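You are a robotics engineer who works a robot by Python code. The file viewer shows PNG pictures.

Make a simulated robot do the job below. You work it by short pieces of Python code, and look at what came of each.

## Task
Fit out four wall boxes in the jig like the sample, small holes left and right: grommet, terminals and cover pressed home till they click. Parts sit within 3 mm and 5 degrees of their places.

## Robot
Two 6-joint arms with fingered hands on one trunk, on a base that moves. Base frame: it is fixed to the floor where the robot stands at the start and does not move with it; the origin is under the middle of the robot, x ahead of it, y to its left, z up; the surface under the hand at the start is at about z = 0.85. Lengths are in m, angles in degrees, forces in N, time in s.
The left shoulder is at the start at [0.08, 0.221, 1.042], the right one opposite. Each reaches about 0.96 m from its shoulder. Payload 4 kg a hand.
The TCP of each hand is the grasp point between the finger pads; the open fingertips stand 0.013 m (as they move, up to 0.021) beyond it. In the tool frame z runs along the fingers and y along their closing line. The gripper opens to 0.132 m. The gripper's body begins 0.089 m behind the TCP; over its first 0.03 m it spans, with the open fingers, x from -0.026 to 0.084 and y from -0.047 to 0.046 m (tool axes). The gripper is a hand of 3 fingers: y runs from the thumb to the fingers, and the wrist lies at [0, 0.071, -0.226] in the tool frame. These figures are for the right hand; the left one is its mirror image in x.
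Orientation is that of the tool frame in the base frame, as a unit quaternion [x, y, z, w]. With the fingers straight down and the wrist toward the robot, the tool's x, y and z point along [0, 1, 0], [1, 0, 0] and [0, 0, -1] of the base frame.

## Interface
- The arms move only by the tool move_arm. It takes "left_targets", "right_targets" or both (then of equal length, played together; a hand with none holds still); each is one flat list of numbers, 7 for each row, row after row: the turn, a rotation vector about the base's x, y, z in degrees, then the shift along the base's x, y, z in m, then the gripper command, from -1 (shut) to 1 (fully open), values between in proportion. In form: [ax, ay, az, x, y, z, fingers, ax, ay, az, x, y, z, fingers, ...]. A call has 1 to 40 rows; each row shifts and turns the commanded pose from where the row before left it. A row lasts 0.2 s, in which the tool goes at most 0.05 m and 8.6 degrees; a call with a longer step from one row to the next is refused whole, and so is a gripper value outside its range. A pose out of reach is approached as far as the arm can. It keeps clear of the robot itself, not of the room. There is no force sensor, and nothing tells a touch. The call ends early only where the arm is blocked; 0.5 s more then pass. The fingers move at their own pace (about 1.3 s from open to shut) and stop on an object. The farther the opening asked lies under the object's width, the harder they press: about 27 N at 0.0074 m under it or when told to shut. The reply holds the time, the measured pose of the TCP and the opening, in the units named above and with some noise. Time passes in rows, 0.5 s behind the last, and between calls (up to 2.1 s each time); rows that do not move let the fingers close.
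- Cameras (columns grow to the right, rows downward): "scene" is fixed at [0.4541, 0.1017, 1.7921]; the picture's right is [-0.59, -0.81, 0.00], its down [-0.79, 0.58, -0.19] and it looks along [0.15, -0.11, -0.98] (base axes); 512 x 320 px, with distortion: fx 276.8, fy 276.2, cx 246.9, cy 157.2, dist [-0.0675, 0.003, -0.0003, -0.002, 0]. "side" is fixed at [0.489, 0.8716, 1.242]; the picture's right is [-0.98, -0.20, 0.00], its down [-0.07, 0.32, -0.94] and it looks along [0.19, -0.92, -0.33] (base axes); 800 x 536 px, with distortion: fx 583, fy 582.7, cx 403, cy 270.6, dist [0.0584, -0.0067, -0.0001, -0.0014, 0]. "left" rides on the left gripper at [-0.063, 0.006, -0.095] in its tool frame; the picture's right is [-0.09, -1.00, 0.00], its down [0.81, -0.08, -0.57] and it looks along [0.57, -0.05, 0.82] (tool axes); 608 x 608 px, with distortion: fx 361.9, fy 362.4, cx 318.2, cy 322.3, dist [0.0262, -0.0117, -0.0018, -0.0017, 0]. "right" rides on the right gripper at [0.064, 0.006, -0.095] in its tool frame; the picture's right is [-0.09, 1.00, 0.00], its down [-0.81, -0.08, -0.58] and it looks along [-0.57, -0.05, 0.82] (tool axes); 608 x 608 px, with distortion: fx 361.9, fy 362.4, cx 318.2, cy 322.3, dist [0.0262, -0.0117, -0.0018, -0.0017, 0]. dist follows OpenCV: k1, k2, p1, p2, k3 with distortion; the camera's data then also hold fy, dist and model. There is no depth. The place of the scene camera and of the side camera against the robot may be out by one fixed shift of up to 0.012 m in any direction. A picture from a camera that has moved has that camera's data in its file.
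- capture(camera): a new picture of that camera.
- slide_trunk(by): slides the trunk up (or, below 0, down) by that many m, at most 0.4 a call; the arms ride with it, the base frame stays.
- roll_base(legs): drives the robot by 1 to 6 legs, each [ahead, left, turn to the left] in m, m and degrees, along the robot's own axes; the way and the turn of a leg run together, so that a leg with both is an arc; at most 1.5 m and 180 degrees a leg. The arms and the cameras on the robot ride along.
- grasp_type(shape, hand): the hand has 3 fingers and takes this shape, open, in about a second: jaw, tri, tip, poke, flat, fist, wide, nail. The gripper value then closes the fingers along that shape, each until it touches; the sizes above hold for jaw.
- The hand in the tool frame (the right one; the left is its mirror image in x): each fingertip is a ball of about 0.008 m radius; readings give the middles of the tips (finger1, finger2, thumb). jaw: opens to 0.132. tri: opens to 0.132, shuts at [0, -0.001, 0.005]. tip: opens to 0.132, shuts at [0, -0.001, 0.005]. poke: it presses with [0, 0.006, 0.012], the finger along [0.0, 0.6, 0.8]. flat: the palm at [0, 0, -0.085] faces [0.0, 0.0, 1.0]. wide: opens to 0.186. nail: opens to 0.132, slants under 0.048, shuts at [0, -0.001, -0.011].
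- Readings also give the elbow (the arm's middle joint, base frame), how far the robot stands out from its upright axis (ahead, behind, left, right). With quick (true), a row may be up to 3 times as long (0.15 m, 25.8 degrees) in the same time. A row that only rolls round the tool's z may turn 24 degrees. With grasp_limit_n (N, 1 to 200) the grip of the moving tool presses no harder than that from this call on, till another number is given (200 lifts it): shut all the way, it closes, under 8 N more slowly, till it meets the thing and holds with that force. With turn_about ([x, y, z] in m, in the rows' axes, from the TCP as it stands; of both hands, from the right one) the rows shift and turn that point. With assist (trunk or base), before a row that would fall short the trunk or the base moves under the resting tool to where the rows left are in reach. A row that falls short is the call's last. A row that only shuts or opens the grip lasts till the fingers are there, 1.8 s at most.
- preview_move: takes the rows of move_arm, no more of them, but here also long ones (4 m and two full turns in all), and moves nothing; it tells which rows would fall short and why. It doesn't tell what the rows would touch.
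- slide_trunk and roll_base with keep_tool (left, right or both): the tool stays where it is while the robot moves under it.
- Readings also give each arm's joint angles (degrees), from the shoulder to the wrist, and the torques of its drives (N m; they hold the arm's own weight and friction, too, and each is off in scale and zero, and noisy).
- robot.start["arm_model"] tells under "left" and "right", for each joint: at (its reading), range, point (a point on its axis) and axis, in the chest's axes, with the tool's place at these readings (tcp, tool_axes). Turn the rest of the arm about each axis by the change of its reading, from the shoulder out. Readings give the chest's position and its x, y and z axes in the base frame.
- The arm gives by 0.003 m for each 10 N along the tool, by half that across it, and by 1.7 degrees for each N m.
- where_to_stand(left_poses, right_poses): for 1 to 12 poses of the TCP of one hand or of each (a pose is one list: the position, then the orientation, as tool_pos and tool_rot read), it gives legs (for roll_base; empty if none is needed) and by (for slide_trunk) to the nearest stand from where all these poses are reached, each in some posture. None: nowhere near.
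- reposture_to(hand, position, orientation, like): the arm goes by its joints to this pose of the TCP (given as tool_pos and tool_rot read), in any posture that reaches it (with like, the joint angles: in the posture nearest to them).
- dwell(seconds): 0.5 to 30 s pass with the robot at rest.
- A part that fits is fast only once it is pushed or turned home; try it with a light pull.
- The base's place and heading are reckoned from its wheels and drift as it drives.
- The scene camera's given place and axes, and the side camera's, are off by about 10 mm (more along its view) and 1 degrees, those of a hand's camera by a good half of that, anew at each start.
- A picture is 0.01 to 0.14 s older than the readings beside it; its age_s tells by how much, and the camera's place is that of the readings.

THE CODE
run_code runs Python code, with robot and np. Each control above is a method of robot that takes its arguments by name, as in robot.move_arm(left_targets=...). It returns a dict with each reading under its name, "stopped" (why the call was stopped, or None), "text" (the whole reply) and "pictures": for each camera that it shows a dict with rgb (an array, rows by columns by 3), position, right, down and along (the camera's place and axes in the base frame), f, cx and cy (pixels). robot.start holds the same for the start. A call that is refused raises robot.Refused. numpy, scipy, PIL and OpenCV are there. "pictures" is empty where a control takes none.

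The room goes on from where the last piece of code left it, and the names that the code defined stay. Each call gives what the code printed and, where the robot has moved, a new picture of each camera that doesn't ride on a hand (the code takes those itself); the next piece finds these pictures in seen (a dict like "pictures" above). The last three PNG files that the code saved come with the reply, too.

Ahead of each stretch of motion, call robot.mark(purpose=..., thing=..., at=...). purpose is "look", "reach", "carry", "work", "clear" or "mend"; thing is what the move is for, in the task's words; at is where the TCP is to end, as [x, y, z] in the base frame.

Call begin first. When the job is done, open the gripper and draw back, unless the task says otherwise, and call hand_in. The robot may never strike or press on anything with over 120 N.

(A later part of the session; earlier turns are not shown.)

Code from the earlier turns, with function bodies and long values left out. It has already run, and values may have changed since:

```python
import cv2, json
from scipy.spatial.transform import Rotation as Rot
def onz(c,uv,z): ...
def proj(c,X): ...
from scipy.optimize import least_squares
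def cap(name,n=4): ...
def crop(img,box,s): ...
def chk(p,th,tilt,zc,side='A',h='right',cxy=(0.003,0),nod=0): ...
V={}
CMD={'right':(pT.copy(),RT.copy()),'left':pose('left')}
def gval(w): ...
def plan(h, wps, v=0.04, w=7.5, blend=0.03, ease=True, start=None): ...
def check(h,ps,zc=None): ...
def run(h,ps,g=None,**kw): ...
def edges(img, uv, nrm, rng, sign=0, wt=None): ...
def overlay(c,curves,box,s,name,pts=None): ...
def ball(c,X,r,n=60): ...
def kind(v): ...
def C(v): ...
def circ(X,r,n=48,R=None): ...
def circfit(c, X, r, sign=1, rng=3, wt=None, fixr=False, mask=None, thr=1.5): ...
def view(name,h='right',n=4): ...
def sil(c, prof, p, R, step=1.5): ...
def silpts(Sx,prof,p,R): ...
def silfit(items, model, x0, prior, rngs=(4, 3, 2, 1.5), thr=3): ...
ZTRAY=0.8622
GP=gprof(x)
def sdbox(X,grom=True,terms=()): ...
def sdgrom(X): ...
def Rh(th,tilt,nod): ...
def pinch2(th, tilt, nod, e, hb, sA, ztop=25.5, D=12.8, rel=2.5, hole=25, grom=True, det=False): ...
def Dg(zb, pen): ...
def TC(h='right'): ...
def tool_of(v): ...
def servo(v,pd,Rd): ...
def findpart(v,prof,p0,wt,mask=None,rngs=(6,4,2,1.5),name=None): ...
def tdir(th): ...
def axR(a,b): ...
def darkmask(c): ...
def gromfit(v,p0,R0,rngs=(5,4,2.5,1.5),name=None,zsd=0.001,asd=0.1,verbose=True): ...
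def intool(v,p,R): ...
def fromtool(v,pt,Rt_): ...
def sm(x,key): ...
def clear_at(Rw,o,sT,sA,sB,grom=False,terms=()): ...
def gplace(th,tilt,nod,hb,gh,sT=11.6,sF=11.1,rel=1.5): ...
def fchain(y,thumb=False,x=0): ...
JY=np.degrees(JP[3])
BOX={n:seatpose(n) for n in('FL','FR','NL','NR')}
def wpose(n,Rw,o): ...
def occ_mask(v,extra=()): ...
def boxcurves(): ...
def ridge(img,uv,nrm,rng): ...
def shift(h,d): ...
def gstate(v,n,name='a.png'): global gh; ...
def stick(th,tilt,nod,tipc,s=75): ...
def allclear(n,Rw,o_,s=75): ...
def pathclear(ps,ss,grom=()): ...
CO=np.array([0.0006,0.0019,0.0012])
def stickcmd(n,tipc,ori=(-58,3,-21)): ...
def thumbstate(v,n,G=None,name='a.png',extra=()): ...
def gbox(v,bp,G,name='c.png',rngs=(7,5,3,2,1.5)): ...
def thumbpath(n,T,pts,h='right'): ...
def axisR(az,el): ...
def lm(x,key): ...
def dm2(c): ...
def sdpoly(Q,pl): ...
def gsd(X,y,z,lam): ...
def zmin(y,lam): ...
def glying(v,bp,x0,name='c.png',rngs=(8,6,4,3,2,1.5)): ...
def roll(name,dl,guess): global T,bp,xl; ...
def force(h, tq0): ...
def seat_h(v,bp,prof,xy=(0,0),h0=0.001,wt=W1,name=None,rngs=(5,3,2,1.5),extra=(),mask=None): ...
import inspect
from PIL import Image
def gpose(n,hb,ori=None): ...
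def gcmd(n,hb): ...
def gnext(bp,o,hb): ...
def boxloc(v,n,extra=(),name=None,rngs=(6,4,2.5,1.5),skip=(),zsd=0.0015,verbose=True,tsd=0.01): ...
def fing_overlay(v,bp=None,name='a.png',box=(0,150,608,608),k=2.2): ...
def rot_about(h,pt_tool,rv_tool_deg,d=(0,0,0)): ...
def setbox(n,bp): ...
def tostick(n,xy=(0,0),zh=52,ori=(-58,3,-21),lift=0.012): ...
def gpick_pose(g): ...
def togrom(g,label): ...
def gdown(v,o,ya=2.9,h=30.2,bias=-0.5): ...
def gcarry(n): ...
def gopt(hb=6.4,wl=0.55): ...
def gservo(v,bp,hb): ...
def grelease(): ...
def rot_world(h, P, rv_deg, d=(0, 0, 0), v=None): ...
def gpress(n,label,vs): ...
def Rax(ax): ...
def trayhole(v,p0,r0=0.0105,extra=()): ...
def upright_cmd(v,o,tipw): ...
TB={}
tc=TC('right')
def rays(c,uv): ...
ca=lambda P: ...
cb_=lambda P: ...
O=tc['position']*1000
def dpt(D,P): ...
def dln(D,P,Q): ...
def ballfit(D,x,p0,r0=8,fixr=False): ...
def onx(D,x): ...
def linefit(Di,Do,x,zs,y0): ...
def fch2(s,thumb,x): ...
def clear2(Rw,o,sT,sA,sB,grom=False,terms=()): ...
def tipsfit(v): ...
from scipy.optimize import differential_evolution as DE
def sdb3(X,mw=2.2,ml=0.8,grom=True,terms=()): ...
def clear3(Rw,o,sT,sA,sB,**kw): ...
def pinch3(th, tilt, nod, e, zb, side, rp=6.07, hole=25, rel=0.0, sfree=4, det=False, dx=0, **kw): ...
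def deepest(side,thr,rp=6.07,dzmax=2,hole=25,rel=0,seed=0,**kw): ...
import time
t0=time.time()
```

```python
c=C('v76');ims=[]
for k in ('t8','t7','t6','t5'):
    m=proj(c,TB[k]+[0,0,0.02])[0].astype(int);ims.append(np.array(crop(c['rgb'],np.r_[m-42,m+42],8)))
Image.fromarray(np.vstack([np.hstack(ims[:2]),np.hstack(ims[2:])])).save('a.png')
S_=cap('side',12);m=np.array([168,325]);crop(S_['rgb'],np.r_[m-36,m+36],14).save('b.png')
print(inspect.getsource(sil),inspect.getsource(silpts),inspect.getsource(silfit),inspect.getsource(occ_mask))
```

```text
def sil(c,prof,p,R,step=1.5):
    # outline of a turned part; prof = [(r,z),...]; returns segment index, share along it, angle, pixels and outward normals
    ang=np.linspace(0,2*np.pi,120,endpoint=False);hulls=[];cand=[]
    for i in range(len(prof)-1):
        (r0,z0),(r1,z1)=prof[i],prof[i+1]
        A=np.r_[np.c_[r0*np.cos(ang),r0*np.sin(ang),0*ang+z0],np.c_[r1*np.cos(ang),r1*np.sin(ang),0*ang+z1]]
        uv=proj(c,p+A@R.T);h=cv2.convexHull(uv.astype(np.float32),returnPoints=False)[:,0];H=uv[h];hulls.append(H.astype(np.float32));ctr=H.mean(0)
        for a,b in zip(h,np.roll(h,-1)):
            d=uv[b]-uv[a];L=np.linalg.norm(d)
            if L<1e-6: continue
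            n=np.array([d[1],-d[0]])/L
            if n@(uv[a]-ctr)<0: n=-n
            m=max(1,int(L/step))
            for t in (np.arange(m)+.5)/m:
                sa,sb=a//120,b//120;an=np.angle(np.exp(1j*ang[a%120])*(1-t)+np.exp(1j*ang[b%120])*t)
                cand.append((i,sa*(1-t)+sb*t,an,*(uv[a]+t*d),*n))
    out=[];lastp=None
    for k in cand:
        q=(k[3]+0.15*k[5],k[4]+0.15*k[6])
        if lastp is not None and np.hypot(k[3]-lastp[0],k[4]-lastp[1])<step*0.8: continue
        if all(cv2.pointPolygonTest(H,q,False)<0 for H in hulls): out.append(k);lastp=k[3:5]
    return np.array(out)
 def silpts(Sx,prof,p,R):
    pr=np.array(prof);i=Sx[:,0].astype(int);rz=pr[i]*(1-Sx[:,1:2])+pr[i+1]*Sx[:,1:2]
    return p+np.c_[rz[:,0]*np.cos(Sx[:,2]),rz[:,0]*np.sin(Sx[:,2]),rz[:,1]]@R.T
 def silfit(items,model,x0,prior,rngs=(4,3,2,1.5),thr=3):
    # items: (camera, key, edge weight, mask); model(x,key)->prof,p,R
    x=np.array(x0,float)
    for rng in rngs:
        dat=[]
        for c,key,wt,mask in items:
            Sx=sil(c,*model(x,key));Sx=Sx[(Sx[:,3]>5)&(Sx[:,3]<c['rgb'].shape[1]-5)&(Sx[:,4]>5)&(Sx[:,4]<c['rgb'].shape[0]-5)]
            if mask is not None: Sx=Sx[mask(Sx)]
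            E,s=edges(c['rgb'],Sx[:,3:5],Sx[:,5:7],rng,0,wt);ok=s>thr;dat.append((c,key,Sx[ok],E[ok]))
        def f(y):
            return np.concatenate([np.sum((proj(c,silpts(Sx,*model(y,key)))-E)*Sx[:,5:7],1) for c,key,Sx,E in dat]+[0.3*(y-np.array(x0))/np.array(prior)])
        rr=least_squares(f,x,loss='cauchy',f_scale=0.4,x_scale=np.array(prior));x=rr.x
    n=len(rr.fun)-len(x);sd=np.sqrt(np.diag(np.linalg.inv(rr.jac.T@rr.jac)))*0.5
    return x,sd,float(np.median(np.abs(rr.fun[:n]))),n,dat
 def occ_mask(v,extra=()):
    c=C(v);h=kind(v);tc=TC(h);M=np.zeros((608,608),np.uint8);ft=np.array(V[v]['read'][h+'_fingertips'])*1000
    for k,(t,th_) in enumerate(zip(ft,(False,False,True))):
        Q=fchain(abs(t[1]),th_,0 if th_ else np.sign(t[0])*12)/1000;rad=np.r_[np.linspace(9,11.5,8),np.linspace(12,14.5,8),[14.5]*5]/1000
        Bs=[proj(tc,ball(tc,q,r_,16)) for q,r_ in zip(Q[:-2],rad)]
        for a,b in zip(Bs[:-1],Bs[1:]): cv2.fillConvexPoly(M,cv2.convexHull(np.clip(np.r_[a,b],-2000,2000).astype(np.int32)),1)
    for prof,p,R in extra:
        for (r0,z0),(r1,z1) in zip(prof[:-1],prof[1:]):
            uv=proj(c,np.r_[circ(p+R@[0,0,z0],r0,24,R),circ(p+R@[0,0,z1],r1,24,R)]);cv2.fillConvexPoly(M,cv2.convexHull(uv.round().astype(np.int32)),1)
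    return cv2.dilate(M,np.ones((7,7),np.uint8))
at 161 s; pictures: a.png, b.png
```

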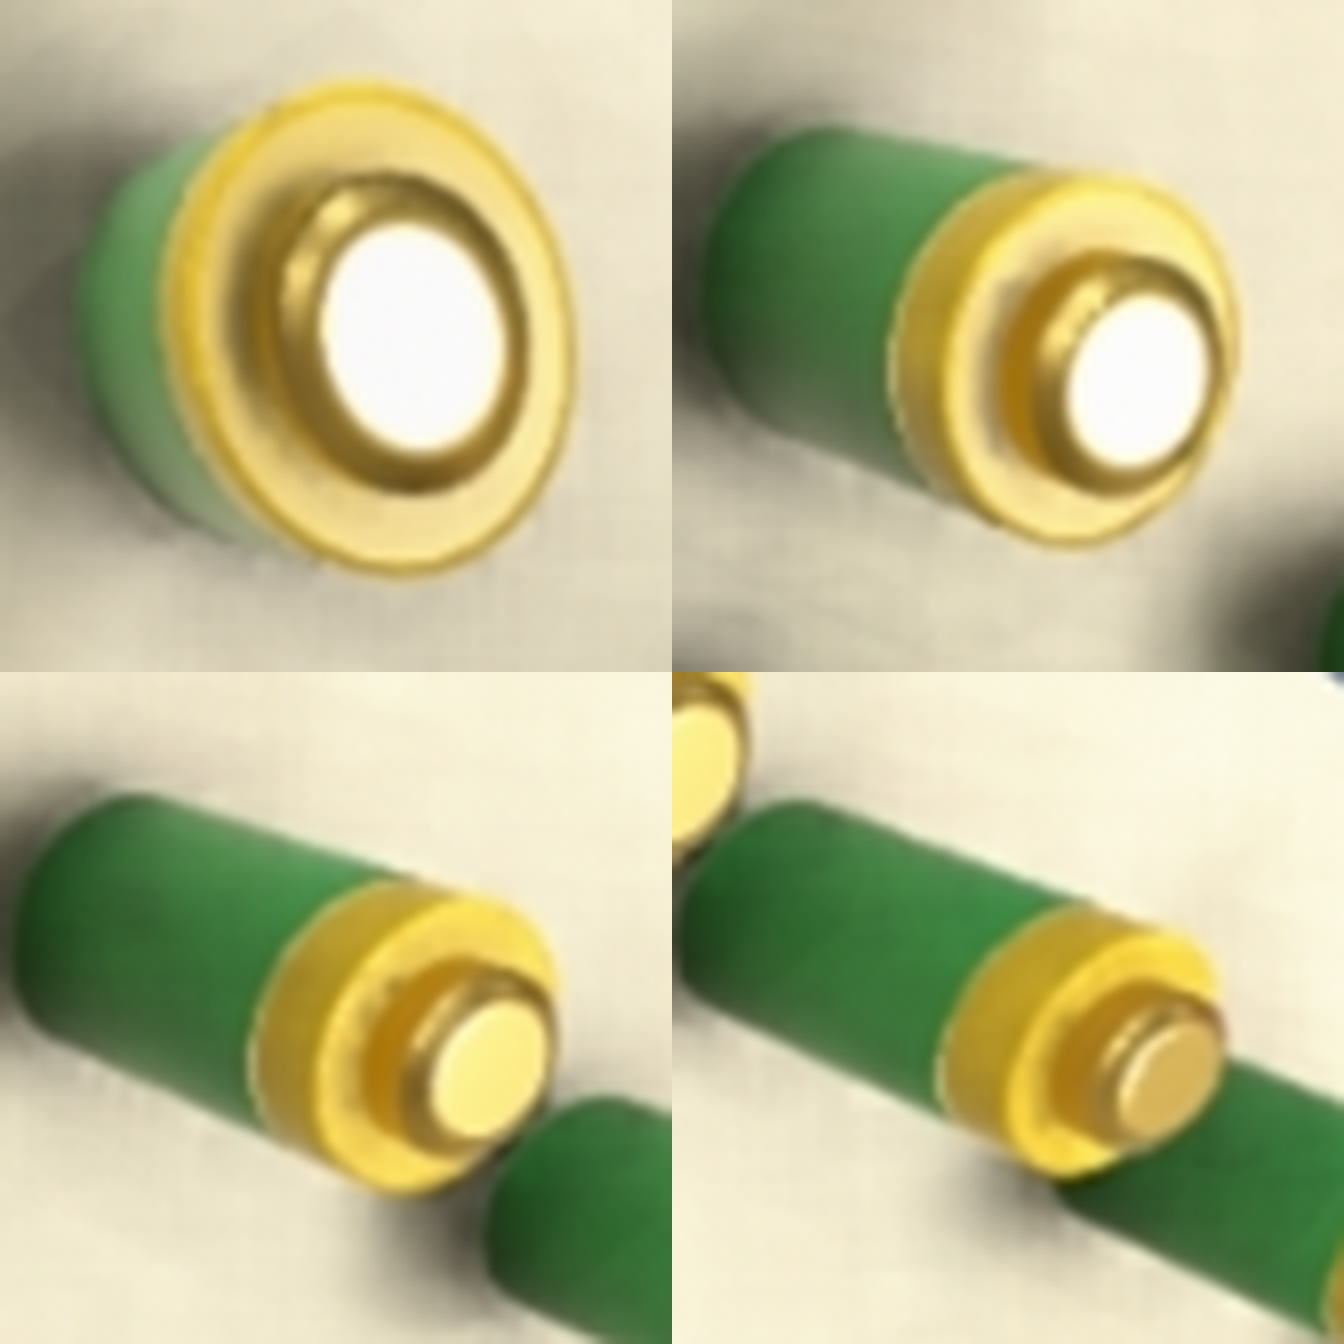

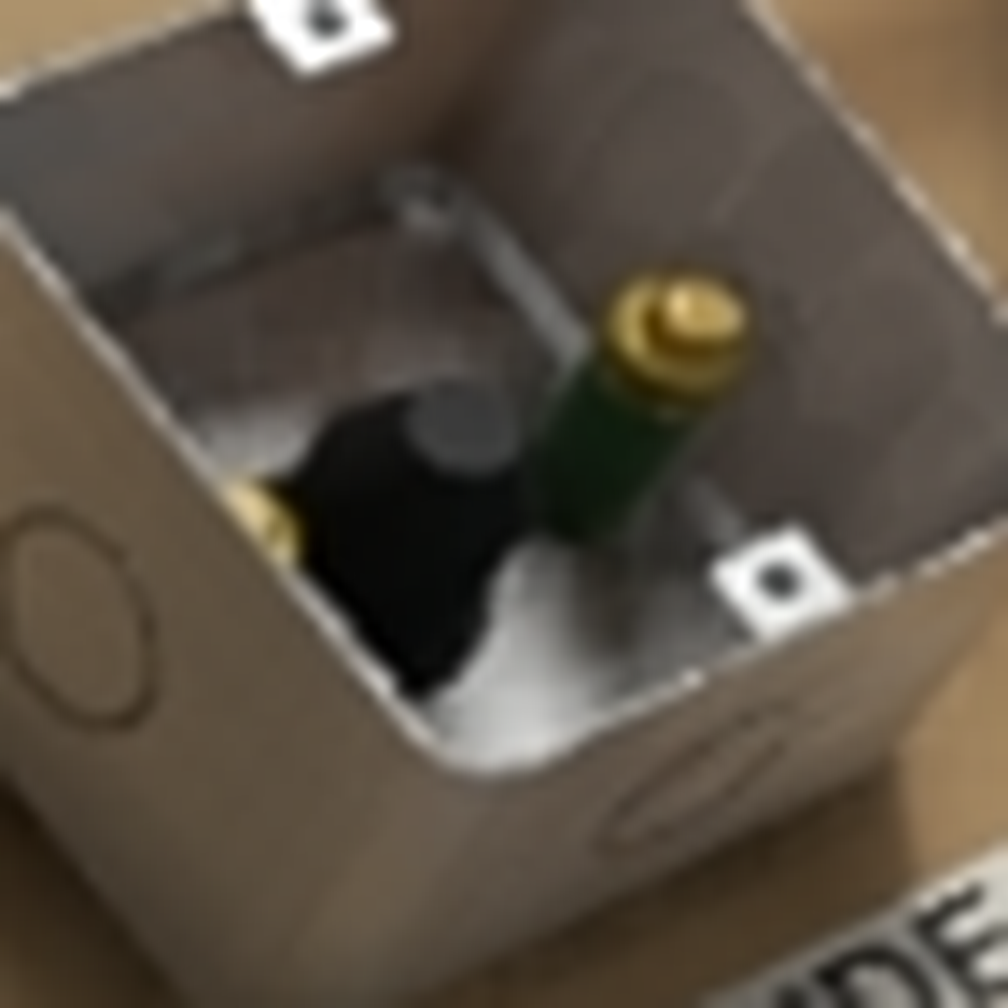

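```python
TD=np.array([6.0,21.1,6.08,27.3,0.0])/1000   # body radius, collar start, collar radius, collar top, bottom offset
def tprof(D): return [(D[0],D[4]),(D[0],D[1]),(D[2],D[1]+1e-5),(D[2],D[3])]
def tfeat(c,p,R,D,rng,M=None,bp=None):
    pr=tprof(D);Sx=sil(c,pr,p,R,1.2);X=silpts(Sx,pr,p,R);z=(X-p)@R[:,2]
    cc=R.T@(c['position']-p);a0=np.arctan2(cc[1],cc[0]);an=a0+np.radians(np.linspace(-70,70,28))
    Xb=p+np.c_[D[2]*np.cos(an),D[2]*np.sin(an),0*an+D[1]]@R.T;ub=proj(c,Xb);tn=np.gradient(ub,axis=0);nb=np.c_[tn[:,1],-tn[:,0]];nb/=np.linalg.norm(nb,axis=1,keepdims=True)
    nb*=np.sign(np.sum(nb*(proj(c,Xb+R[:,2]*1e-4)-ub),1))[:,None]
    S2=np.c_[0*an+2,0*an,an,ub,nb]
    Eg,sg=edges(c['rgb'],Sx[:,3:5],Sx[:,5:7],rng,0,[1,-1,0]);Ey,sy=edges(c['rgb'],Sx[:,3:5],Sx[:,5:7],rng,0,[-0.5,-0.5,1]);Eb,sb=edges(c['rgb'],ub,nb,rng,0,[1,-0.5,-0.5])
    isg=z<D[1]-0.001;isy=z>D[1]+0.001
    # the screw may hide the collar's far edge
    us=proj(c,np.r_[circ(p+R[:,2]*0.0275,0.0042,24,R),circ(p+R[:,2]*0.0315,0.0040,24,R)]);H=cv2.convexHull(us.astype(np.float32))
    isy&=np.array([cv2.pointPolygonTest(H,(float(a),float(b)),True)<-1 for a,b in Sx[:,3:5]])
    A=np.r_[Sx,S2];E=np.r_[np.where(isg[:,None],Eg,Ey),Eb];ok=np.r_[(isg&(sg>2))|(isy&(sy>6)),sb>5];kindv=np.r_[np.where(isg,0,1),0*an+2];X=np.r_[X,Xb]
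    ok&=(A[:,3:5]>5).all(1)&(A[:,3:5]<602).all(1)
    if M is not None: iu=np.clip(A[:,3:5].round().astype(int),0,607);ok&=M[iu[:,1],iu[:,0]]==0
    if bp is not None:
        cb=bp[1].T@(c['position']-bp[0]);Xq=(X-bp[0])@bp[1];Y=Xq+(cb-Xq)*((0.049-Xq[:,2])/(cb[2]-Xq[:,2]))[:,None]
        ok&=(Xq[:,2]>0.05)|((np.abs(Y[:,:2]).max(1)<0.0357)&~((np.abs(Y[:,0])>0.0265)&(np.abs(Y[:,1])<0.006)))
    return A[ok],E[ok],kindv[ok]
def fmask(v,pad=0.6,tips=None):
    h=kind(v);tc=TC(h);M=np.zeros((608,608),np.uint8);ft=np.abs(np.array(V[v]['read'][h+'_fingertips'])[:,1]*1000) if tips is None else tips
    for s,t,x in ((ft[0],False,12),(ft[1],False,-12),(ft[2],True,0)):
        Q,r=fch2(s,t,x);r=r+pad+np.r_[np.zeros(4),np.ones(len(r)-4)*1.5];Bs=[proj(tc,ball(tc,q/1000,r_/1000,20)) for q,r_ in zip(Q[:-2],r)]
        for a,b in zip(Bs[:-1],Bs[1:]): cv2.fillConvexPoly(M,cv2.convexHull(np.clip(np.r_[a,b],-2000,2000).astype(np.int32)),1)
    return M
def termfit(v,p0,R0=np.eye(3),rngs=(5,3,2,1.5),name=None,zsd=0.003,asd=0.1,bp=None,verbose=True,M=None,ret=False):
    c=C(v);x=np.zeros(5);pz=lambda y:(p0+y[:3],axR(*y[3:])@R0);M=fmask(v) if M is None else M;pr=tprof(TD)
    for rng in rngs:
        A,E,kd=tfeat(c,*pz(x),TD,rng,M,bp)
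        f=lambda y:np.r_[np.sum((proj(c,silpts(A,pr,*pz(y)))-E)*A[:,5:7],1),y[2]/zsd*0.5,y[3:]/asd*0.5]
        rr=least_squares(f,x,loss='cauchy',f_scale=0.4 if rng<3 else 1,x_scale=[1e-3]*3+[.03]*2);x=rr.x
    p,R=pz(x);tp,tR=tool_of(v)
    if verbose: print(v,'terminal',p,'axis',R[:,2].round(3),'lean %.1f'%np.degrees(np.arccos(R[2,2])),'top in tool',(tR.T@(p+R[:,2]*0.0274-tp)*1000).round(2),(tR.T@R[:,2]).round(3),'res %.2f n'%np.median(np.abs(rr.fun)),[int((kd==i).sum()) for i in range(3)])
    if name:
        uv=proj(c,silpts(A,pr,p,R));m=proj(c,p+R@[0,0,.018])[0].astype(int);res=np.abs(rr.fun[:len(A)])
        overlay(c,[(uv[res<.7],'red'),(uv[res>=.7],'cyan')],np.r_[m-70,m+70],5,name)
    return (p,R,A,E) if ret else (p,R)
DAT=[]
for v in ('v76','v72','v71','v60','v59','v45','v44'):
    for k in TB:
        u=proj(C(v),np.array([TB[k],TB[k]+[0,0,0.03]]))
        if (u>30).all() and (u<578).all():
            try:
                p,R,A,E=termfit(v,TB[k],rngs=(10,6,3,2,1.5),asd=0.02,verbose=False,ret=True)
                if len(A)>90: DAT.append((v,k,p,A,E));print(v,k,p,R[:2,2].round(3),len(A))
            except Exception as e: print(v,k,e)
```

```text
v76 t4 [ 0.5664 -0.3083  0.8596] [0.025 0.087] 117
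v76 t5 [ 0.5553 -0.3452  0.8599] [0.016 0.052] 139
v76 t6 [ 0.544  -0.3831  0.8613] [0.006 0.027] 134
v76 t7 [ 0.5329 -0.4203  0.8621] [0.004 0.016] 141
v76 t8 [ 0.5219 -0.457   0.8631] [0.004 0.009] 162
v72 t6 [ 0.5439 -0.3832  0.8605] [0.008 0.023] 146
v72 t7 [ 0.5326 -0.4202  0.8617] [0.005 0.008] 168
v72 t8 [ 0.5219 -0.4568  0.8623] [-0.006  0.012] 115
v71 t5 [ 0.556  -0.3458  0.861 ] [0.011 0.032] 137
v71 t6 [ 0.5448 -0.3831  0.8618] [0.006 0.015] 124
v71 t7 [ 0.5336 -0.4201  0.8631] [0.007 0.006] 153
v71 t8 [ 0.5227 -0.4565  0.8634] [0.001 0.003] 120
v60 t4 [ 0.5657 -0.3108  0.8603] [0.009 0.026] 147
v60 t5 [ 0.5546 -0.3474  0.8601] [0.007 0.013] 155
v60 t6 [ 0.5435 -0.3844  0.8616] [0.004 0.011] 145
v59 t4 [ 0.5661 -0.3103  0.8613] [0.008 0.025] 130
v59 t5 [ 0.555  -0.3472  0.8615] [0.006 0.015] 130
v59 t6 [ 0.5438 -0.3843  0.8637] [0.004 0.014] 135
v45 t2 [ 0.5862 -0.2371  0.861 ] [0.012 0.034] 156
v45 t3 [ 0.5749 -0.2741  0.8613] [0.009 0.02 ] 154
v45 t4 [ 0.5637 -0.3111  0.8627] [0.006 0.006] 162
v45 t5 [ 0.5529 -0.3473  0.8626] [ 0.003 -0.005] 122
v44 t2 [ 0.5881 -0.2365  0.8598] [0.009 0.033] 134
v44 t3 [ 0.5767 -0.274   0.861 ] [0.006 0.017] 118
v44 t4 [ 0.5655 -0.3111  0.8628] [0.003 0.007] 150
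v44 t5 [ 0.5545 -0.3469  0.8633] [ 0.004 -0.014] 116
at 161 s; pictures: none, as the robot has not moved
```

```python
def calib_term():
    global TD
    vs=sorted(set(d[0] for d in DAT));m=len(DAT)
    def f(y):
        D=np.r_[y[:4],0];pr=tprof(D);out=[]
        for i,(v,k,p,A,E) in enumerate(DAT):
            P=np.r_[y[4+2*i:6+2*i],ZTRAY+y[4+2*m+vs.index(v)]]
            out.append(np.sum((proj(CC[v],silpts(A,pr,P,np.eye(3)))-E)*A[:,5:7],1))
        return np.concatenate(out+[y[4+2*m:]/0.0006*3])
    y0=np.r_[TD[:4],np.concatenate([d[2][:2] for d in DAT]),np.zeros(len(vs))]
    rr=least_squares(f,y0,loss='cauchy',f_scale=0.4,x_scale=1e-3,max_nfev=15);TD=np.r_[rr.x[:4],0]
    print(TD*1000,(rr.x[4+2*m:]*1000).round(2),np.median(np.abs(rr.fun)))
    return [np.r_[rr.x[4+2*i:6+2*i],ZTRAY+rr.x[4+2*m+vs.index(d[0])]] for i,d in enumerate(DAT)]
CC={v:C(v) for v in set(d[0] for d in DAT)};FM={v:fmask(v) for v in CC}
for it in range(2):
    Ps=calib_term()
    DAT=[(v,k,P)+tfeat(CC[v],P,np.eye(3),TD,2,FM[v])[:2] for (v,k,p,A,E),P in zip(DAT,Ps)]
for v,k,P,A,E in DAT:
    p,R=termfit(v,P,rngs=(2,1.5),verbose=False,M=FM[v],name='a.png' if (v,k)==('v76','t6') else 'b.png' if (v,k)==('v45','t3') else None);print(v,k,p,((p-P)*1000).round(2),R[:2,2].round(3))
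```

```text
[ 6.0417 21.988   6.1391 27.3317  0.    ] [-0.24 -0.08  0.07 -1.22  0.01 -0.3  -0.81] 0.15697071006038435
[ 6.0408 21.9978  6.141  27.2985  0.    ] [-0.03 -0.05  0.27 -1.58  0.06 -0.75  0.01] 0.14631627127756464
v76 t4 [ 0.5667 -0.3073  0.8595] [ 0.67  3.35 -2.71] [0.008 0.014]
v76 t5 [ 0.5554 -0.345   0.86  ] [ 0.34  2.15 -2.23] [0.005 0.008]
v76 t6 [ 0.544  -0.3829  0.8613] [ 0.07  0.68 -0.92] [ 0.002 -0.002]
v76 t7 [ 0.5329 -0.4204  0.8627] [-0.04 -0.21  0.53] [ 0.002 -0.002]
v76 t8 [ 0.5219 -0.4569  0.8627] [-0.06 -0.24  0.47] [0.004 0.007]
v72 t6 [ 0.5439 -0.3832  0.8608] [ 0.07  0.29 -0.63] [0.002 0.002]
v72 t7 [ 0.5327 -0.4202  0.8618] [-0.08 -0.14  0.36] [0.003 0.002]
v72 t8 [ 0.5222 -0.4569  0.8612] [ 0.48 -0.35 -0.23] [-0.018  0.013]
v71 t5 [ 0.5561 -0.3458  0.8612] [ 0.19  0.76 -1.06] [0.002 0.002]
v71 t6 [ 0.5448 -0.3832  0.8623] [-0.02  0.04  0.04] [ 0.001 -0.003]
v71 t7 [ 0.5336 -0.4201  0.8631] [-0.13 -0.25  0.88] [0.004 0.001]
v71 t8 [ 0.5236 -0.4576  0.8624] [ 0.89 -1.11  0.11] [-0.033  0.041]
v60 t4 [ 0.5658 -0.3104  0.8599] [ 0.12  0.45 -0.74] [0.002 0.002]
v60 t5 [ 0.5546 -0.3474  0.8604] [-0.02  0.06 -0.19] [0.003 0.001]
v60 t6 [ 0.5436 -0.3843  0.8606] [-0.1  -0.27 -0.01] [0.004 0.012]
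v59 t4 [ 0.5662 -0.3102  0.8614] [ 0.18  0.6  -1.08] [0.001 0.002]
v59 t5 [ 0.5549 -0.3473  0.8622] [-0.    0.05 -0.24] [0.002 0.002]
v59 t6 [ 0.5438 -0.3842  0.8627] [-0.09 -0.36  0.18] [0.004 0.014]
v45 t2 [ 0.5862 -0.2368  0.8609] [ 0.26  0.91 -1.27] [0.002 0.003]
v45 t3 [ 0.5749 -0.2741  0.8616] [ 0.03  0.24 -0.58] [0.003 0.002]
v45 t4 [ 0.5638 -0.311   0.8623] [-0.11 -0.09  0.13] [0.005 0.004]
v45 t5 [ 0.5529 -0.3474  0.862 ] [-0.06  0.07 -0.14] [ 0.003 -0.004]
v44 t2 [ 0.5881 -0.2364  0.8599] [ 0.43  1.43 -2.22] [0.001 0.005]
v44 t3 [ 0.5767 -0.274   0.8613] [ 0.11  0.36 -0.89] [0.    0.002]
v44 t4 [ 0.5655 -0.311   0.8624] [-0.05 -0.12  0.23] [0.002 0.004]
v44 t5 [ 0.5545 -0.3469  0.8621] [-0.05  0.39 -0.06] [ 0.002 -0.016]
at 161 s; pictures: a.png, b.png
```

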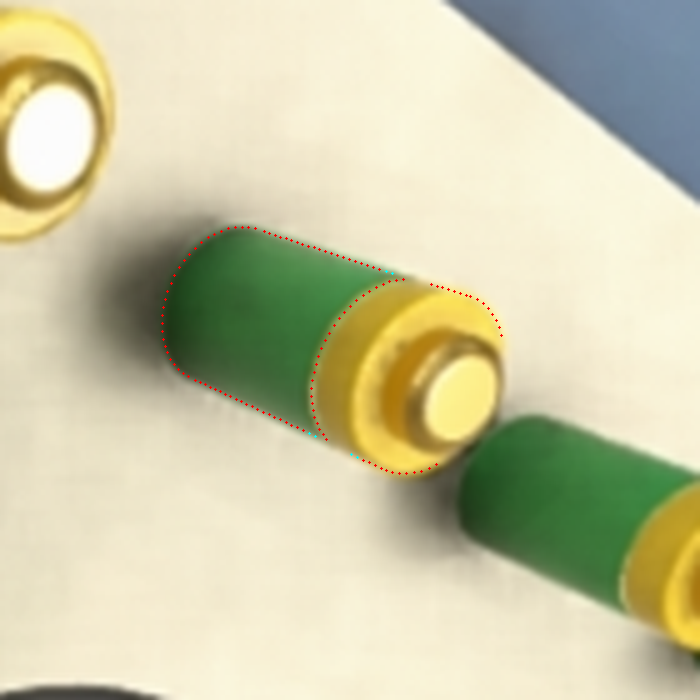

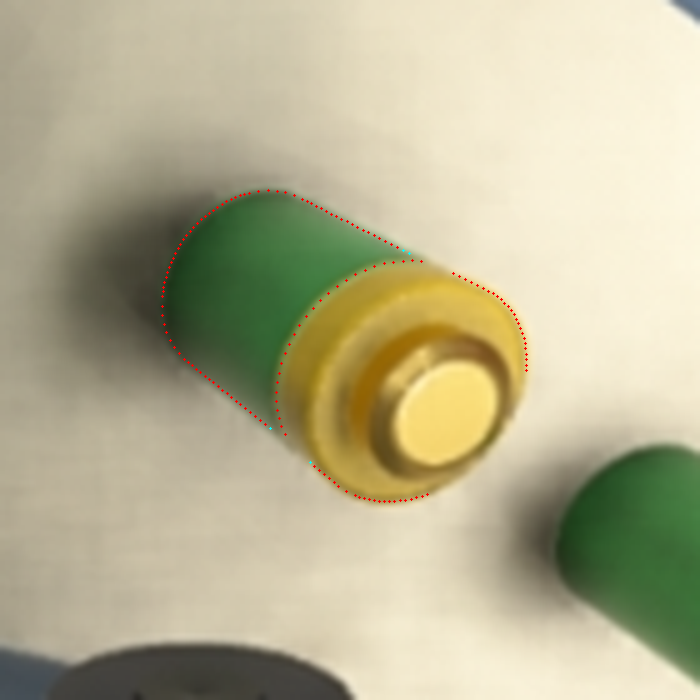

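```python
def circ_on_axis(v,P,r0,z0,sign,wt=None,arc=None,rng=2.5):
    c=CC[v];x=np.array([r0,z0]);cc=c['position']-P;a0=np.arctan2(cc[1],cc[0]);an=a0+np.radians(np.linspace(*(arc or (-180,175)),50))
    X=lambda y:P+np.c_[y[0]*np.cos(an),y[0]*np.sin(an),0*an+y[1]]
    for rg in (rng,1.5,1.2):
        uv=proj(c,X(x));tn=np.gradient(uv,axis=0);nb=np.c_[tn[:,1],-tn[:,0]];nb/=np.linalg.norm(nb,axis=1,keepdims=True);nb*=np.sign(np.sum(nb*(uv-proj(c,P+[0,0,x[1]])),1))[:,None]
        E,s=edges(c['rgb'],uv,nb,rg,sign,wt);ok=s>3
        rr=least_squares(lambda y:np.sum((proj(c,X(y))-E)*nb,1)[ok],x,loss='cauchy',f_scale=0.3,x_scale=1e-3);x=rr.x
    return (x*1000).round(2),ok.sum(),np.median(np.abs(rr.fun)).round(2)
for v,k,P,A,E in DAT:
    if (v,k) in (('v76','t6'),('v76','t7'),('v76','t5'),('v45','t3'),('v45','t2'),('v60','t4'),('v72','t6')):
        print(v,k,'flat',circ_on_axis(v,P,0.0026,0.0315,-1),'screw base',circ_on_axis(v,P,0.0036,0.0278,1,arc=(-70,70)))
v,k,P,A,E=[d for d in DAT if d[:2]==('v76','t5')][0]
m=proj(CC[v],P+[0,0,0.027])[0].astype(int)
overlay(CC[v],[(proj(CC[v],circ(P+[0,0,z],r)),col) for r,z,col in ((0.0061,0.0275,'red'),(0.0036,0.028,'blue'),(0.0036,0.031,'cyan'),(0.0026,0.032,'magenta'))],np.r_[m-28,m+28],18,'a.png')
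```

```text
v76 t5 flat (array([ 3.09, 30.8 ]), np.int64(42), np.float64(0.21)) screw base (array([ 3.66, 26.59]), np.int64(48), np.float64(0.18))
v76 t6 flat (array([ 2.83, 30.57]), np.int64(49), np.float64(0.11)) screw base (array([ 3.83, 26.69]), np.int64(44), np.float64(0.13))
v76 t7 flat (array([ 2.82, 30.91]), np.int64(50), np.float64(0.13)) screw base (array([ 3.95, 27.15]), np.int64(29), np.float64(0.19))
v72 t6 flat (array([ 2.83, 30.81]), np.int64(50), np.float64(0.09)) screw base (array([ 3.87, 27.28]), np.int64(44), np.float64(0.26))
v60 t4 flat (array([ 2.86, 30.66]), np.int64(48), np.float64(0.14)) screw base (array([ 3.52, 26.49]), np.int64(38), np.float64(0.09))
v45 t2 flat (array([ 3.04, 30.79]), np.int64(47), np.float64(0.27)) screw base (array([ 3.67, 26.66]), np.int64(40), np.float64(0.08))
v45 t3 flat (array([ 2.8 , 30.82]), np.int64(50), np.float64(0.07)) screw base (array([ 3.92, 27.29]), np.int64(44), np.float64(0.09))
at 161 s; pictures: a.png
```

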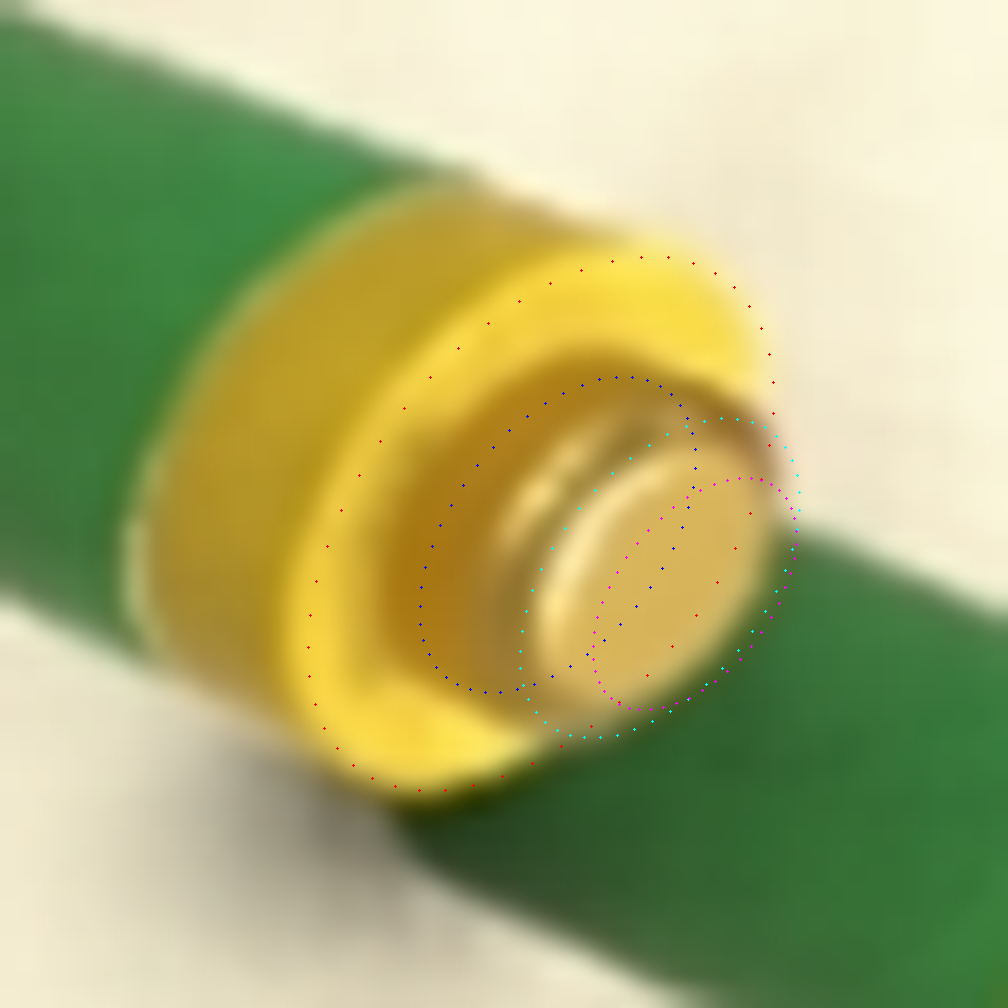

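```python
def bestpose(side,hole,zb,rp=3.35,dzt=-0.5,rel=1.2,terms=(),seed=1):
    def f(x):
        c,dz=pinch3(x[0],x[1],x[2],0,zb,side,rp,hole,rel,terms=terms);return -c+3*max(0,abs(dz-dzt)-0.15)+0.02*abs(x[1])
    r=DE(f,[(-60,60),(-25,25),(-15,15)],seed=seed,maxiter=40,popsize=12,tol=1e-3,polish=False)
    print('side',side,'hole',hole,r.x.round(1),pinch3(*r.x,0,zb,side,rp,hole,rel,det=True,terms=terms));return r.x
for zb in (38.5,37):
    oL=bestpose(-1,25,zb,terms=(-25,));oR=bestpose(1,-25,zb,terms=(25,))
for th in (20,23,26,29,32):
    for tilt in (-2,-5,-8,-11):
        nod=least_squares(lambda y:pinch3(th,tilt,y[0],0,38,-1,3.35,25)[1]+0.5,[0.]).x[0]
        d=pinch3(th,tilt,nod,0,38,-1,3.35,25,1.2,det=True);print(th,tilt,round(nod,1),d['cl'],d['line'])
```

```text
side -1 hole 25 [23.  -3.5  2.2] {'sT': np.float64(10.4), 'sA': np.float64(9.4), 'tcp': array([ 2.3, 18.9, 42.7]), 'T': array([11.9, 23.2, 38.8]), 'A': array([-10.9,  26.6,  38.2]), 'free': array([ 3.4,  6.7, 36.9]), 'cl': [[0.1, 0.3, -0.3], [-0.3, -0.3, 0.1]], 'dz': np.float64(-0.6), 'line': 172}
side 1 hole -25 [-23.    3.5   2.2] {'sT': np.float64(10.4), 'sA': np.float64(9.4), 'tcp': array([  2.3, -18.9,  42.7]), 'T': array([ 11.9, -23.2,  38.8]), 'A': array([-10.9, -26.6,  38.2]), 'free': array([ 3.4, -6.7, 36.9]), 'cl': [[0.1, -0.3, 0.3], [-0.3, 0.1, -0.3]], 'dz': np.float64(-0.6), 'line': -172}
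side -1 hole 25 [20.6 -1.   0.8] {'sT': np.float64(10.4), 'sA': np.float64(9.4), 'tcp': array([ 2.1, 19. , 41.5]), 'T': array([11.8, 22.8, 37.3]), 'A': array([-10.9,  27.1,  36.7]), 'free': array([ 2.6,  6.5, 36.3]), 'cl': [[-0.4, -0.4, -0.8], [-0.8, -0.8, -0.3]], 'dz': np.float64(-0.6), 'line': 169}
side 1 hole -25 [-20.6   1.    0.8] {'sT': np.float64(10.4), 'sA': np.float64(9.4), 'tcp': array([  2.1, -19. ,  41.5]), 'T': array([ 11.8, -22.8,  37.3]), 'A': array([-10.9, -27.1,  36.7]), 'free': array([ 2.6, -6.5, 36.3]), 'cl': [[-0.4, -0.8, -0.4], [-0.8, -0.3, -0.8]], 'dz': np.float64(-0.6), 'line': -169}
20 -2 0.9 [[0.5, 0.2, -0.9], [0.1, -0.1, -0.5]] 169
20 -5 2.8 [[1.4, -0.8, -0.9], [1.0, -1.4, -0.5]] 168
20 -8 4.6 [[2.2, -1.8, -1.0], [1.8, -2.6, -0.9]] 168
20 -11 6.5 [[2.9, -2.7, -1.0], [2.5, -3.8, -1.4]] 168
23 -2 0.9 [[-0.5, 0.4, -0.3], [-0.9, -0.1, 0.2]] 172
23 -5 2.8 [[0.4, -0.6, -0.3], [-0.0, -1.4, -0.1]] 171
23 -8 4.6 [[1.2, -1.6, -0.4], [0.8, -2.7, -0.5]] 171
23 -11 6.5 [[2.0, -2.5, -0.5], [1.6, -3.9, -1.1]] 171
26 -2 0.9 [[-1.5, 0.6, 0.3], [-2.0, -0.1, 0.7]] 175
26 -5 2.8 [[-0.6, -0.4, 0.2], [-1.1, -1.4, 0.3]] 174
26 -8 4.6 [[0.3, -1.3, 0.2], [-0.2, -2.7, -0.2]] 174
26 -11 6.5 [[1.1, -2.2, 0.1], [0.6, -4.0, -0.6]] 174
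29 -2 0.9 [[-2.4, 0.9, 0.8], [-3.0, -0.1, 1.1]] 178
29 -5 2.8 [[-1.6, -0.1, 0.8], [-2.1, -1.4, 0.7]] 177
29 -8 4.6 [[-0.7, -0.9, 0.8], [-1.2, -2.7, 0.3]] 177
29 -11 6.5 [[0.1, -1.7, 0.6], [-0.4, -4.0, -0.1]] 177
32 -2 0.9 [[-3.4, 1.3, 1.4], [-4.0, -0.1, 1.5]] -179
32 -5 2.8 [[-2.5, 0.4, 1.4], [-3.1, -1.4, 1.2]] -180
32 -8 4.6 [[-1.6, -0.5, 0.7], [-2.2, -2.7, 0.0]] -180
32 -11 6.5 [[-0.8, -1.2, -0.4], [-1.4, -4.0, -1.1]] 180
at 161 s; pictures: none, as the robot has not moved
```

```python
for v,k,P,A,E in DAT:
    if v in('v76','v72','v60','v45') and np.linalg.norm(proj(CC[v],P)[0]-[304,200])<210: TB[k]=np.r_[P[:2],ZTRAY]
TORI={-1:(24,-3.5,2.0),1:(-24,3.5,2.0)}
def tpick(base,th,side,zb=33.6,rp=3.35):
    _,tilt,nod=TORI[side];R=Rh(th,tilt,nod);dT=rp+8.7;dA=rp+7.7
    a=R@[12*side,0,0.6];b=R@[0,1,0];A_,B_,C_=b[:2]@b[:2],2*a[:2]@b[:2],a[:2]@a[:2]-(dT+dA)**2
    S=(-B_+np.sqrt(B_*B_-4*A_*C_))/2/A_;T=R@[0,-S/2-0.5,4.3];A=R@[12*side,S/2-0.5,4.9];d=(A-T)[:2];d/=np.linalg.norm(d)
    return base+np.r_[-(T[:2]+d*dT),zb-(A[2]+T[2])/2]/1000,R
pd,Rd=tpick(TB['t8'],-38,-1);print(pd,Rd.T@(TB['t8']+[0,0,0.027]-pd)*1000)
print(chk(pd,-38,-3.5,1.54,nod=2))
for n_ in BOX: print(n_,chk(BOX[n_][0]+BOX[n_][1]@[0.002,0.019,0.043],JY+24,-3.5,1.54,nod=2),chk(BOX[n_][0]+BOX[n_][1]@[0.002,-0.019,0.043],JY-24,3.5,1.54,nod=2))
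a=(CMD['right'][0]+[-0.008,-0.002,0.018],CMD['right'][1]);b=(pd+CO+[0,0,0.026],Rd);c_=(pd+CO+[0,0,0.012],Rd)
ps=plan('right',[a,b,c_],v=0.02,w=7,blend=0.01);assert check('right',ps)<1e-3
robot.mark(purpose='reach',thing='first terminal',at=list(map(float,pd)))
run('right',ps,gval(0.013))
view('v77');o=termfit('v77',TB['t8'],name='a.png',asd=0.01,zsd=0.001)
Image.fromarray(V['v77']['rgb'].astype(np.uint8)).resize((1216,1216),Image.LANCZOS).save('b.png')
```

```text
[ 0.5175 -0.4616  0.9   ] [-5.8576  0.1567 11.1847]
ok [29, 6, 82, -5, -46, -168] el 1.17
FL ok [-35, 22, 60, -22, -45, -141] el 1.21 ok [-38, 31, 46, -43, -76, -92] el 1.24
FR ok [-24, 7, 82, -12, -48, -157] el 1.17 ok [-29, 13, 75, -41, -77, -106] el 1.18
NL ok [-47, 11, 77, -28, -55, -129] el 1.18 ok [-49, 19, 66, -42, -89, -89] el 1.20
NR ok [-38, -6, 96, -22, -53, -141] el 1.16 ok [-42, 1, 89, -42, -88, -98] el 1.17
ik err 0.0000 min [  24.    6.   57.  -16.  -71. -168.] max [  29.   27.   86.   -5.  -48. -127.]
stopped: None | t 163.8 | right [0.5197, -0.4606, 0.9111] [-0.439, 0.898, -0.002, 0.034] open 0.0129 q [28.8, 6.1, 0.0, 83.9, -4.7, -48.1, -167.8] chest [0.003, -0.0001, 1.5405]
   meas-cmd mm [ 1.6 -0.9 -2.1] deg [-0.03  0.13  0.17] tq [-0.3, 10.58, -0.98, 7.18, 0.09, 0.54, 0.02]
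v77 terminal [ 0.5224 -0.4558  0.8577] axis [0.016 0.007 1.   ] lean 1.0 top in tool [-7.03  1.53 24.58] [-0.074 -0.042 -0.996] res 0.11 n [38, 24, 17]
at 164 s; pictures: scene, side, a.png, b.png
```

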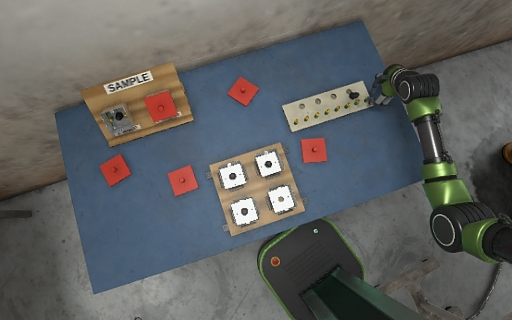

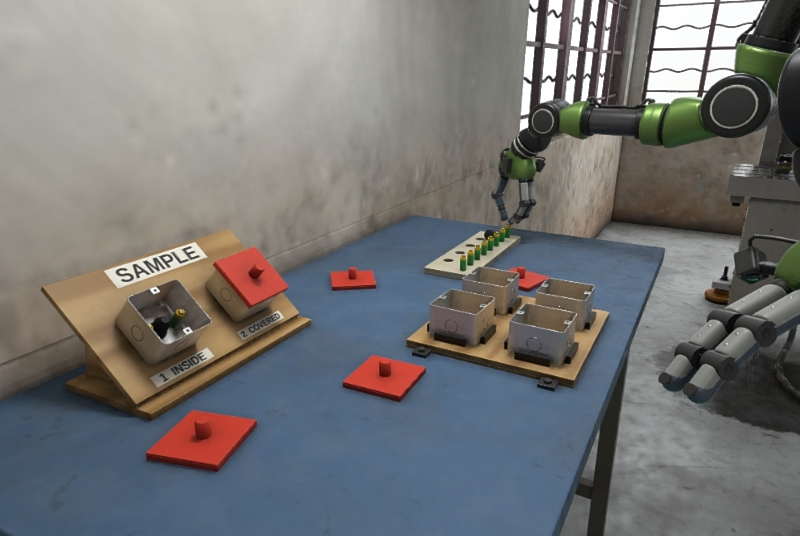

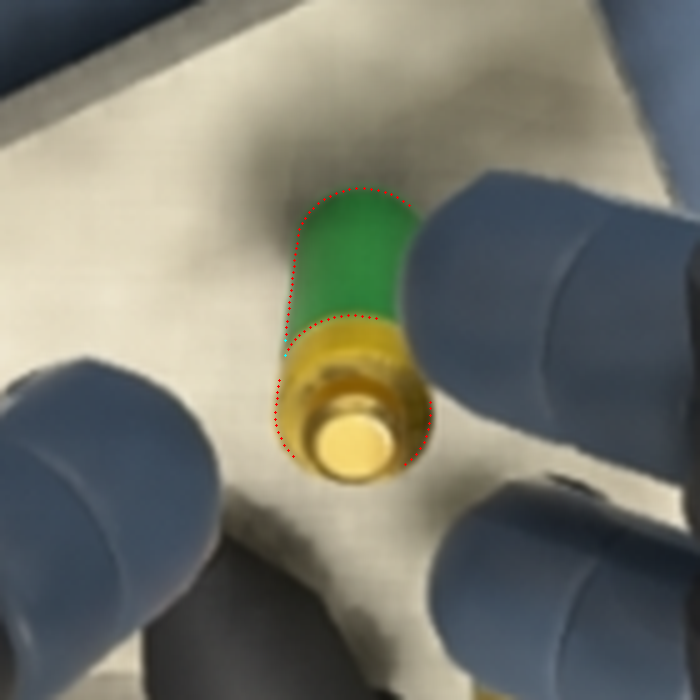

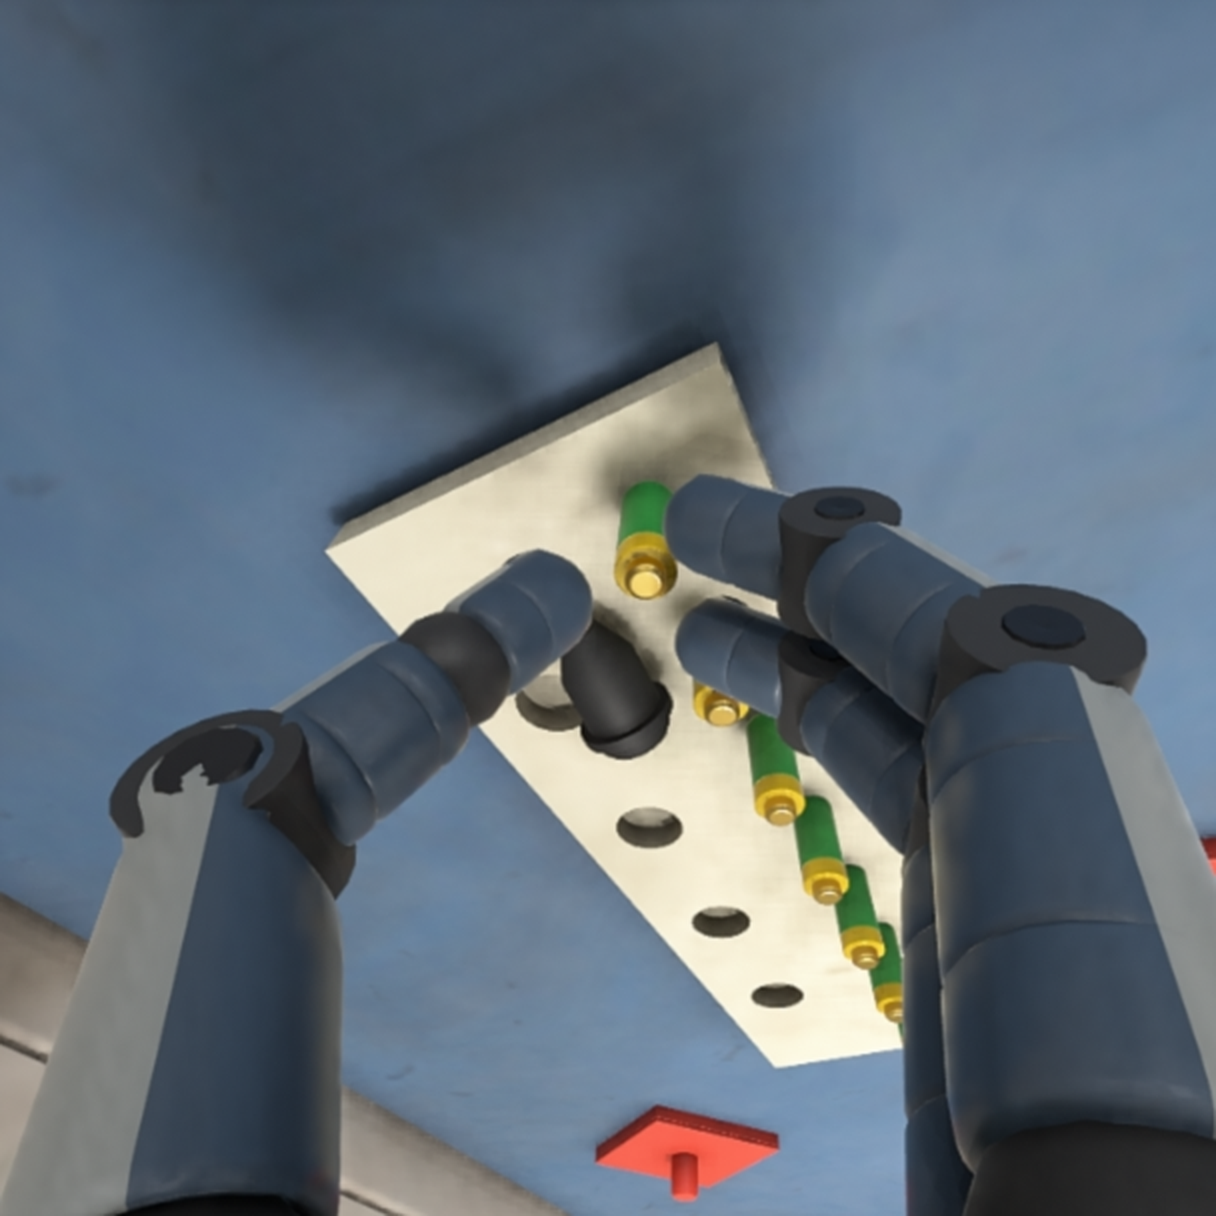

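```python
TM={k:TB[k]+[0,0,0.0308] for k in TB}
for i,p in enumerate(([0.6345,-0.2565],[0.6170,-0.3143],[0.5996,-0.3725],[0.5822,-0.4304])): TM['h%d'%(i+1)]=np.r_[p,ZTRAY]
def tobs(v,keys,M=None):
    c=C(v);M=fmask(v) if M is None else M;out={}
    def mk(uv,nn):
        iu=np.clip(uv.round().astype(int),0,607);return (M[iu[:,1],iu[:,0]]==0)&(uv>4).all(1)&(uv<603).all(1)
    for k in keys:
        u=proj(c,TM[k])[0]
        if not((u>15).all() and (u<593).all()) or M[int(u[1]),int(u[0])]: continue
        hole=k[0]=='h';best=None
        for d in ([0,0],) if hole else ([0,0],[.001,0],[-.001,0],[0,.001],[0,-.001]):
            r=circfit(c,TM[k]+np.r_[d,0],0.0107 if hole else 0.00283,1 if hole else -1,5 if hole else 2.5,fixr=False,mask=mk,thr=3)
            if r is None: continue
            if abs(r[1]-(0.0107 if hole else 0.00283))<(0.0003 if hole else 0.00022) and r[2]<0.22 and r[3]>(0.55 if hole else 0.75) and (best is None or r[2]<best[2]): best=r
        if best is not None: out[k]=best[0]
    return out
OB={}
TK=['t%d'%i for i in range(1,9)]
for v,hs in (('v44',['h1']),('v45',['h1']),('v47',['h1']),('v59',['h1','h2']),('v60',['h1','h2']),('v62',['h1','h2']),('v71',['h1','h2','h3']),('v72',['h1','h2','h3']),('v74',['h1','h2','h3']),('v76',['h1','h2','h3']),('v77',['h1','h2','h3'])):
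    OB[v]=tobs(v,TK+hs);print(v,list(OB[v]))
def movecam(c,y):
    Q=Rot.from_rotvec(y[3:6]).as_matrix();d=dict(c);d['position']=c['position']+y[:3]
    for k in('right','down','along'): d[k]=Q@c[k]
    return d
vs=[v for v in OB if len(OB[v])>=2];ks=sorted(set(k for v in vs for k in OB[v]));CC.update({v:C(v) for v in vs})
def fBA(y):
    P={k:np.r_[y[2+2*i:4+2*i],ZTRAY+(y[0]+0.0308 if k[0]=='t' else 0)] for i,k in enumerate(ks)};Y=y[2+2*len(ks):].reshape(-1,6);out=[]
    for v,yy in zip(vs,Y):
        c=movecam(CC[v],yy);out.append(((proj(c,np.array([P[k] for k in OB[v]]))-np.array(list(OB[v].values())))/0.12).ravel());out.append(yy/np.r_[[0.0006]*3,[0.0015]*3])
    return np.concatenate(out+[[y[0]/0.0003,y[1]/1e-3]])
y0=np.r_[0,0,np.concatenate([TM[k][:2] for k in ks]),np.zeros(6*len(vs))]
rr=least_squares(fBA,y0,x_scale=1e-3,loss='soft_l1');y=rr.x;print('dz',y[0]*1000,'rms',np.sqrt(np.mean(rr.fun**2)))
for i,k in enumerate(ks): TM[k]=np.r_[y[2+2*i:4+2*i],ZTRAY+(y[0]+0.0308 if k[0]=='t' else 0)]
print({k:TM[k] for k in ks})
print(np.array([np.linalg.norm(TM['t%d'%(i+1)]-TM['t%d'%i]) for i in range(1,8)])*1000,np.array([np.linalg.norm(TM['h%d'%(i+1)]-TM['h%d'%i]) for i in range(1,4)])*1000)
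for v,yy in zip(vs,y[2+2*len(ks):].reshape(-1,6)): print(v,(yy[:3]*1000).round(2),np.degrees(yy[3:]).round(2))
```

```text
v44 ['t2', 't3', 't4']
v45 ['t2', 't3', 't4', 't5']
v47 ['t1', 't2', 't3', 't4']
v59 ['t4', 't6']
v60 ['t4', 't5']
v62 ['t3', 't4', 't5', 't6']
v71 ['t6', 't7']
v72 ['t5', 't6', 't7']
v74 ['t4', 't5', 't6', 't7', 't8']
v76 ['t6', 't7', 't8']
v77 ['t8', 'h3']
dz -0.12924092015065272 rms 0.5498348354917716
{'h3': array([ 0.5992, -0.3729,  0.8622]), 't1': array([ 0.5988, -0.2017,  0.8929]), 't2': array([ 0.5878, -0.2382,  0.8929]), 't3': array([ 0.5767, -0.2746,  0.8929]), 't4': array([ 0.5657, -0.311 ,  0.8929]), 't5': array([ 0.5547, -0.3474,  0.8929]), 't6': array([ 0.5437, -0.3839,  0.8929]), 't7': array([ 0.5327, -0.4202,  0.8929]), 't8': array([ 0.5218, -0.4565,  0.8929])}
[38.1126 38.0587 38.0197 38.0506 38.0659 37.9173 37.9272] [60.3911 61.2395 59.9651]
v44 [ 0.04 -0.38  0.21] [ 0.02 -0.01 -0.06]
v45 [ 1.78 -0.05 -0.21] [-0.07 -0.   -0.01]
v47 [0.02 0.65 0.19] [ 0.03 -0.   -0.03]
v59 [-0.3  -0.12 -0.27] [-0.01  0.01 -0.05]
v60 [ 0.05 -0.    1.32] [ 0.03 -0.01  0.01]
v62 [-0.08 -0.44  0.36] [-0.   -0.    0.02]
v71 [-0.95 -0.24 -0.77] [-0.02  0.03  0.01]
v72 [-0.   -0.18  0.3 ] [-0.   -0.    0.09]
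v74 [-0.06  0.33 -0.3 ] [-0.05  0.02  0.08]
v76 [-0.22  0.09 -0.28] [-0.01  0.01 -0.  ]
v77 [0.67 0.6  0.57] [ 0.03 -0.03 -0.  ]
at 164 s; pictures: none, as the robot has not moved
```

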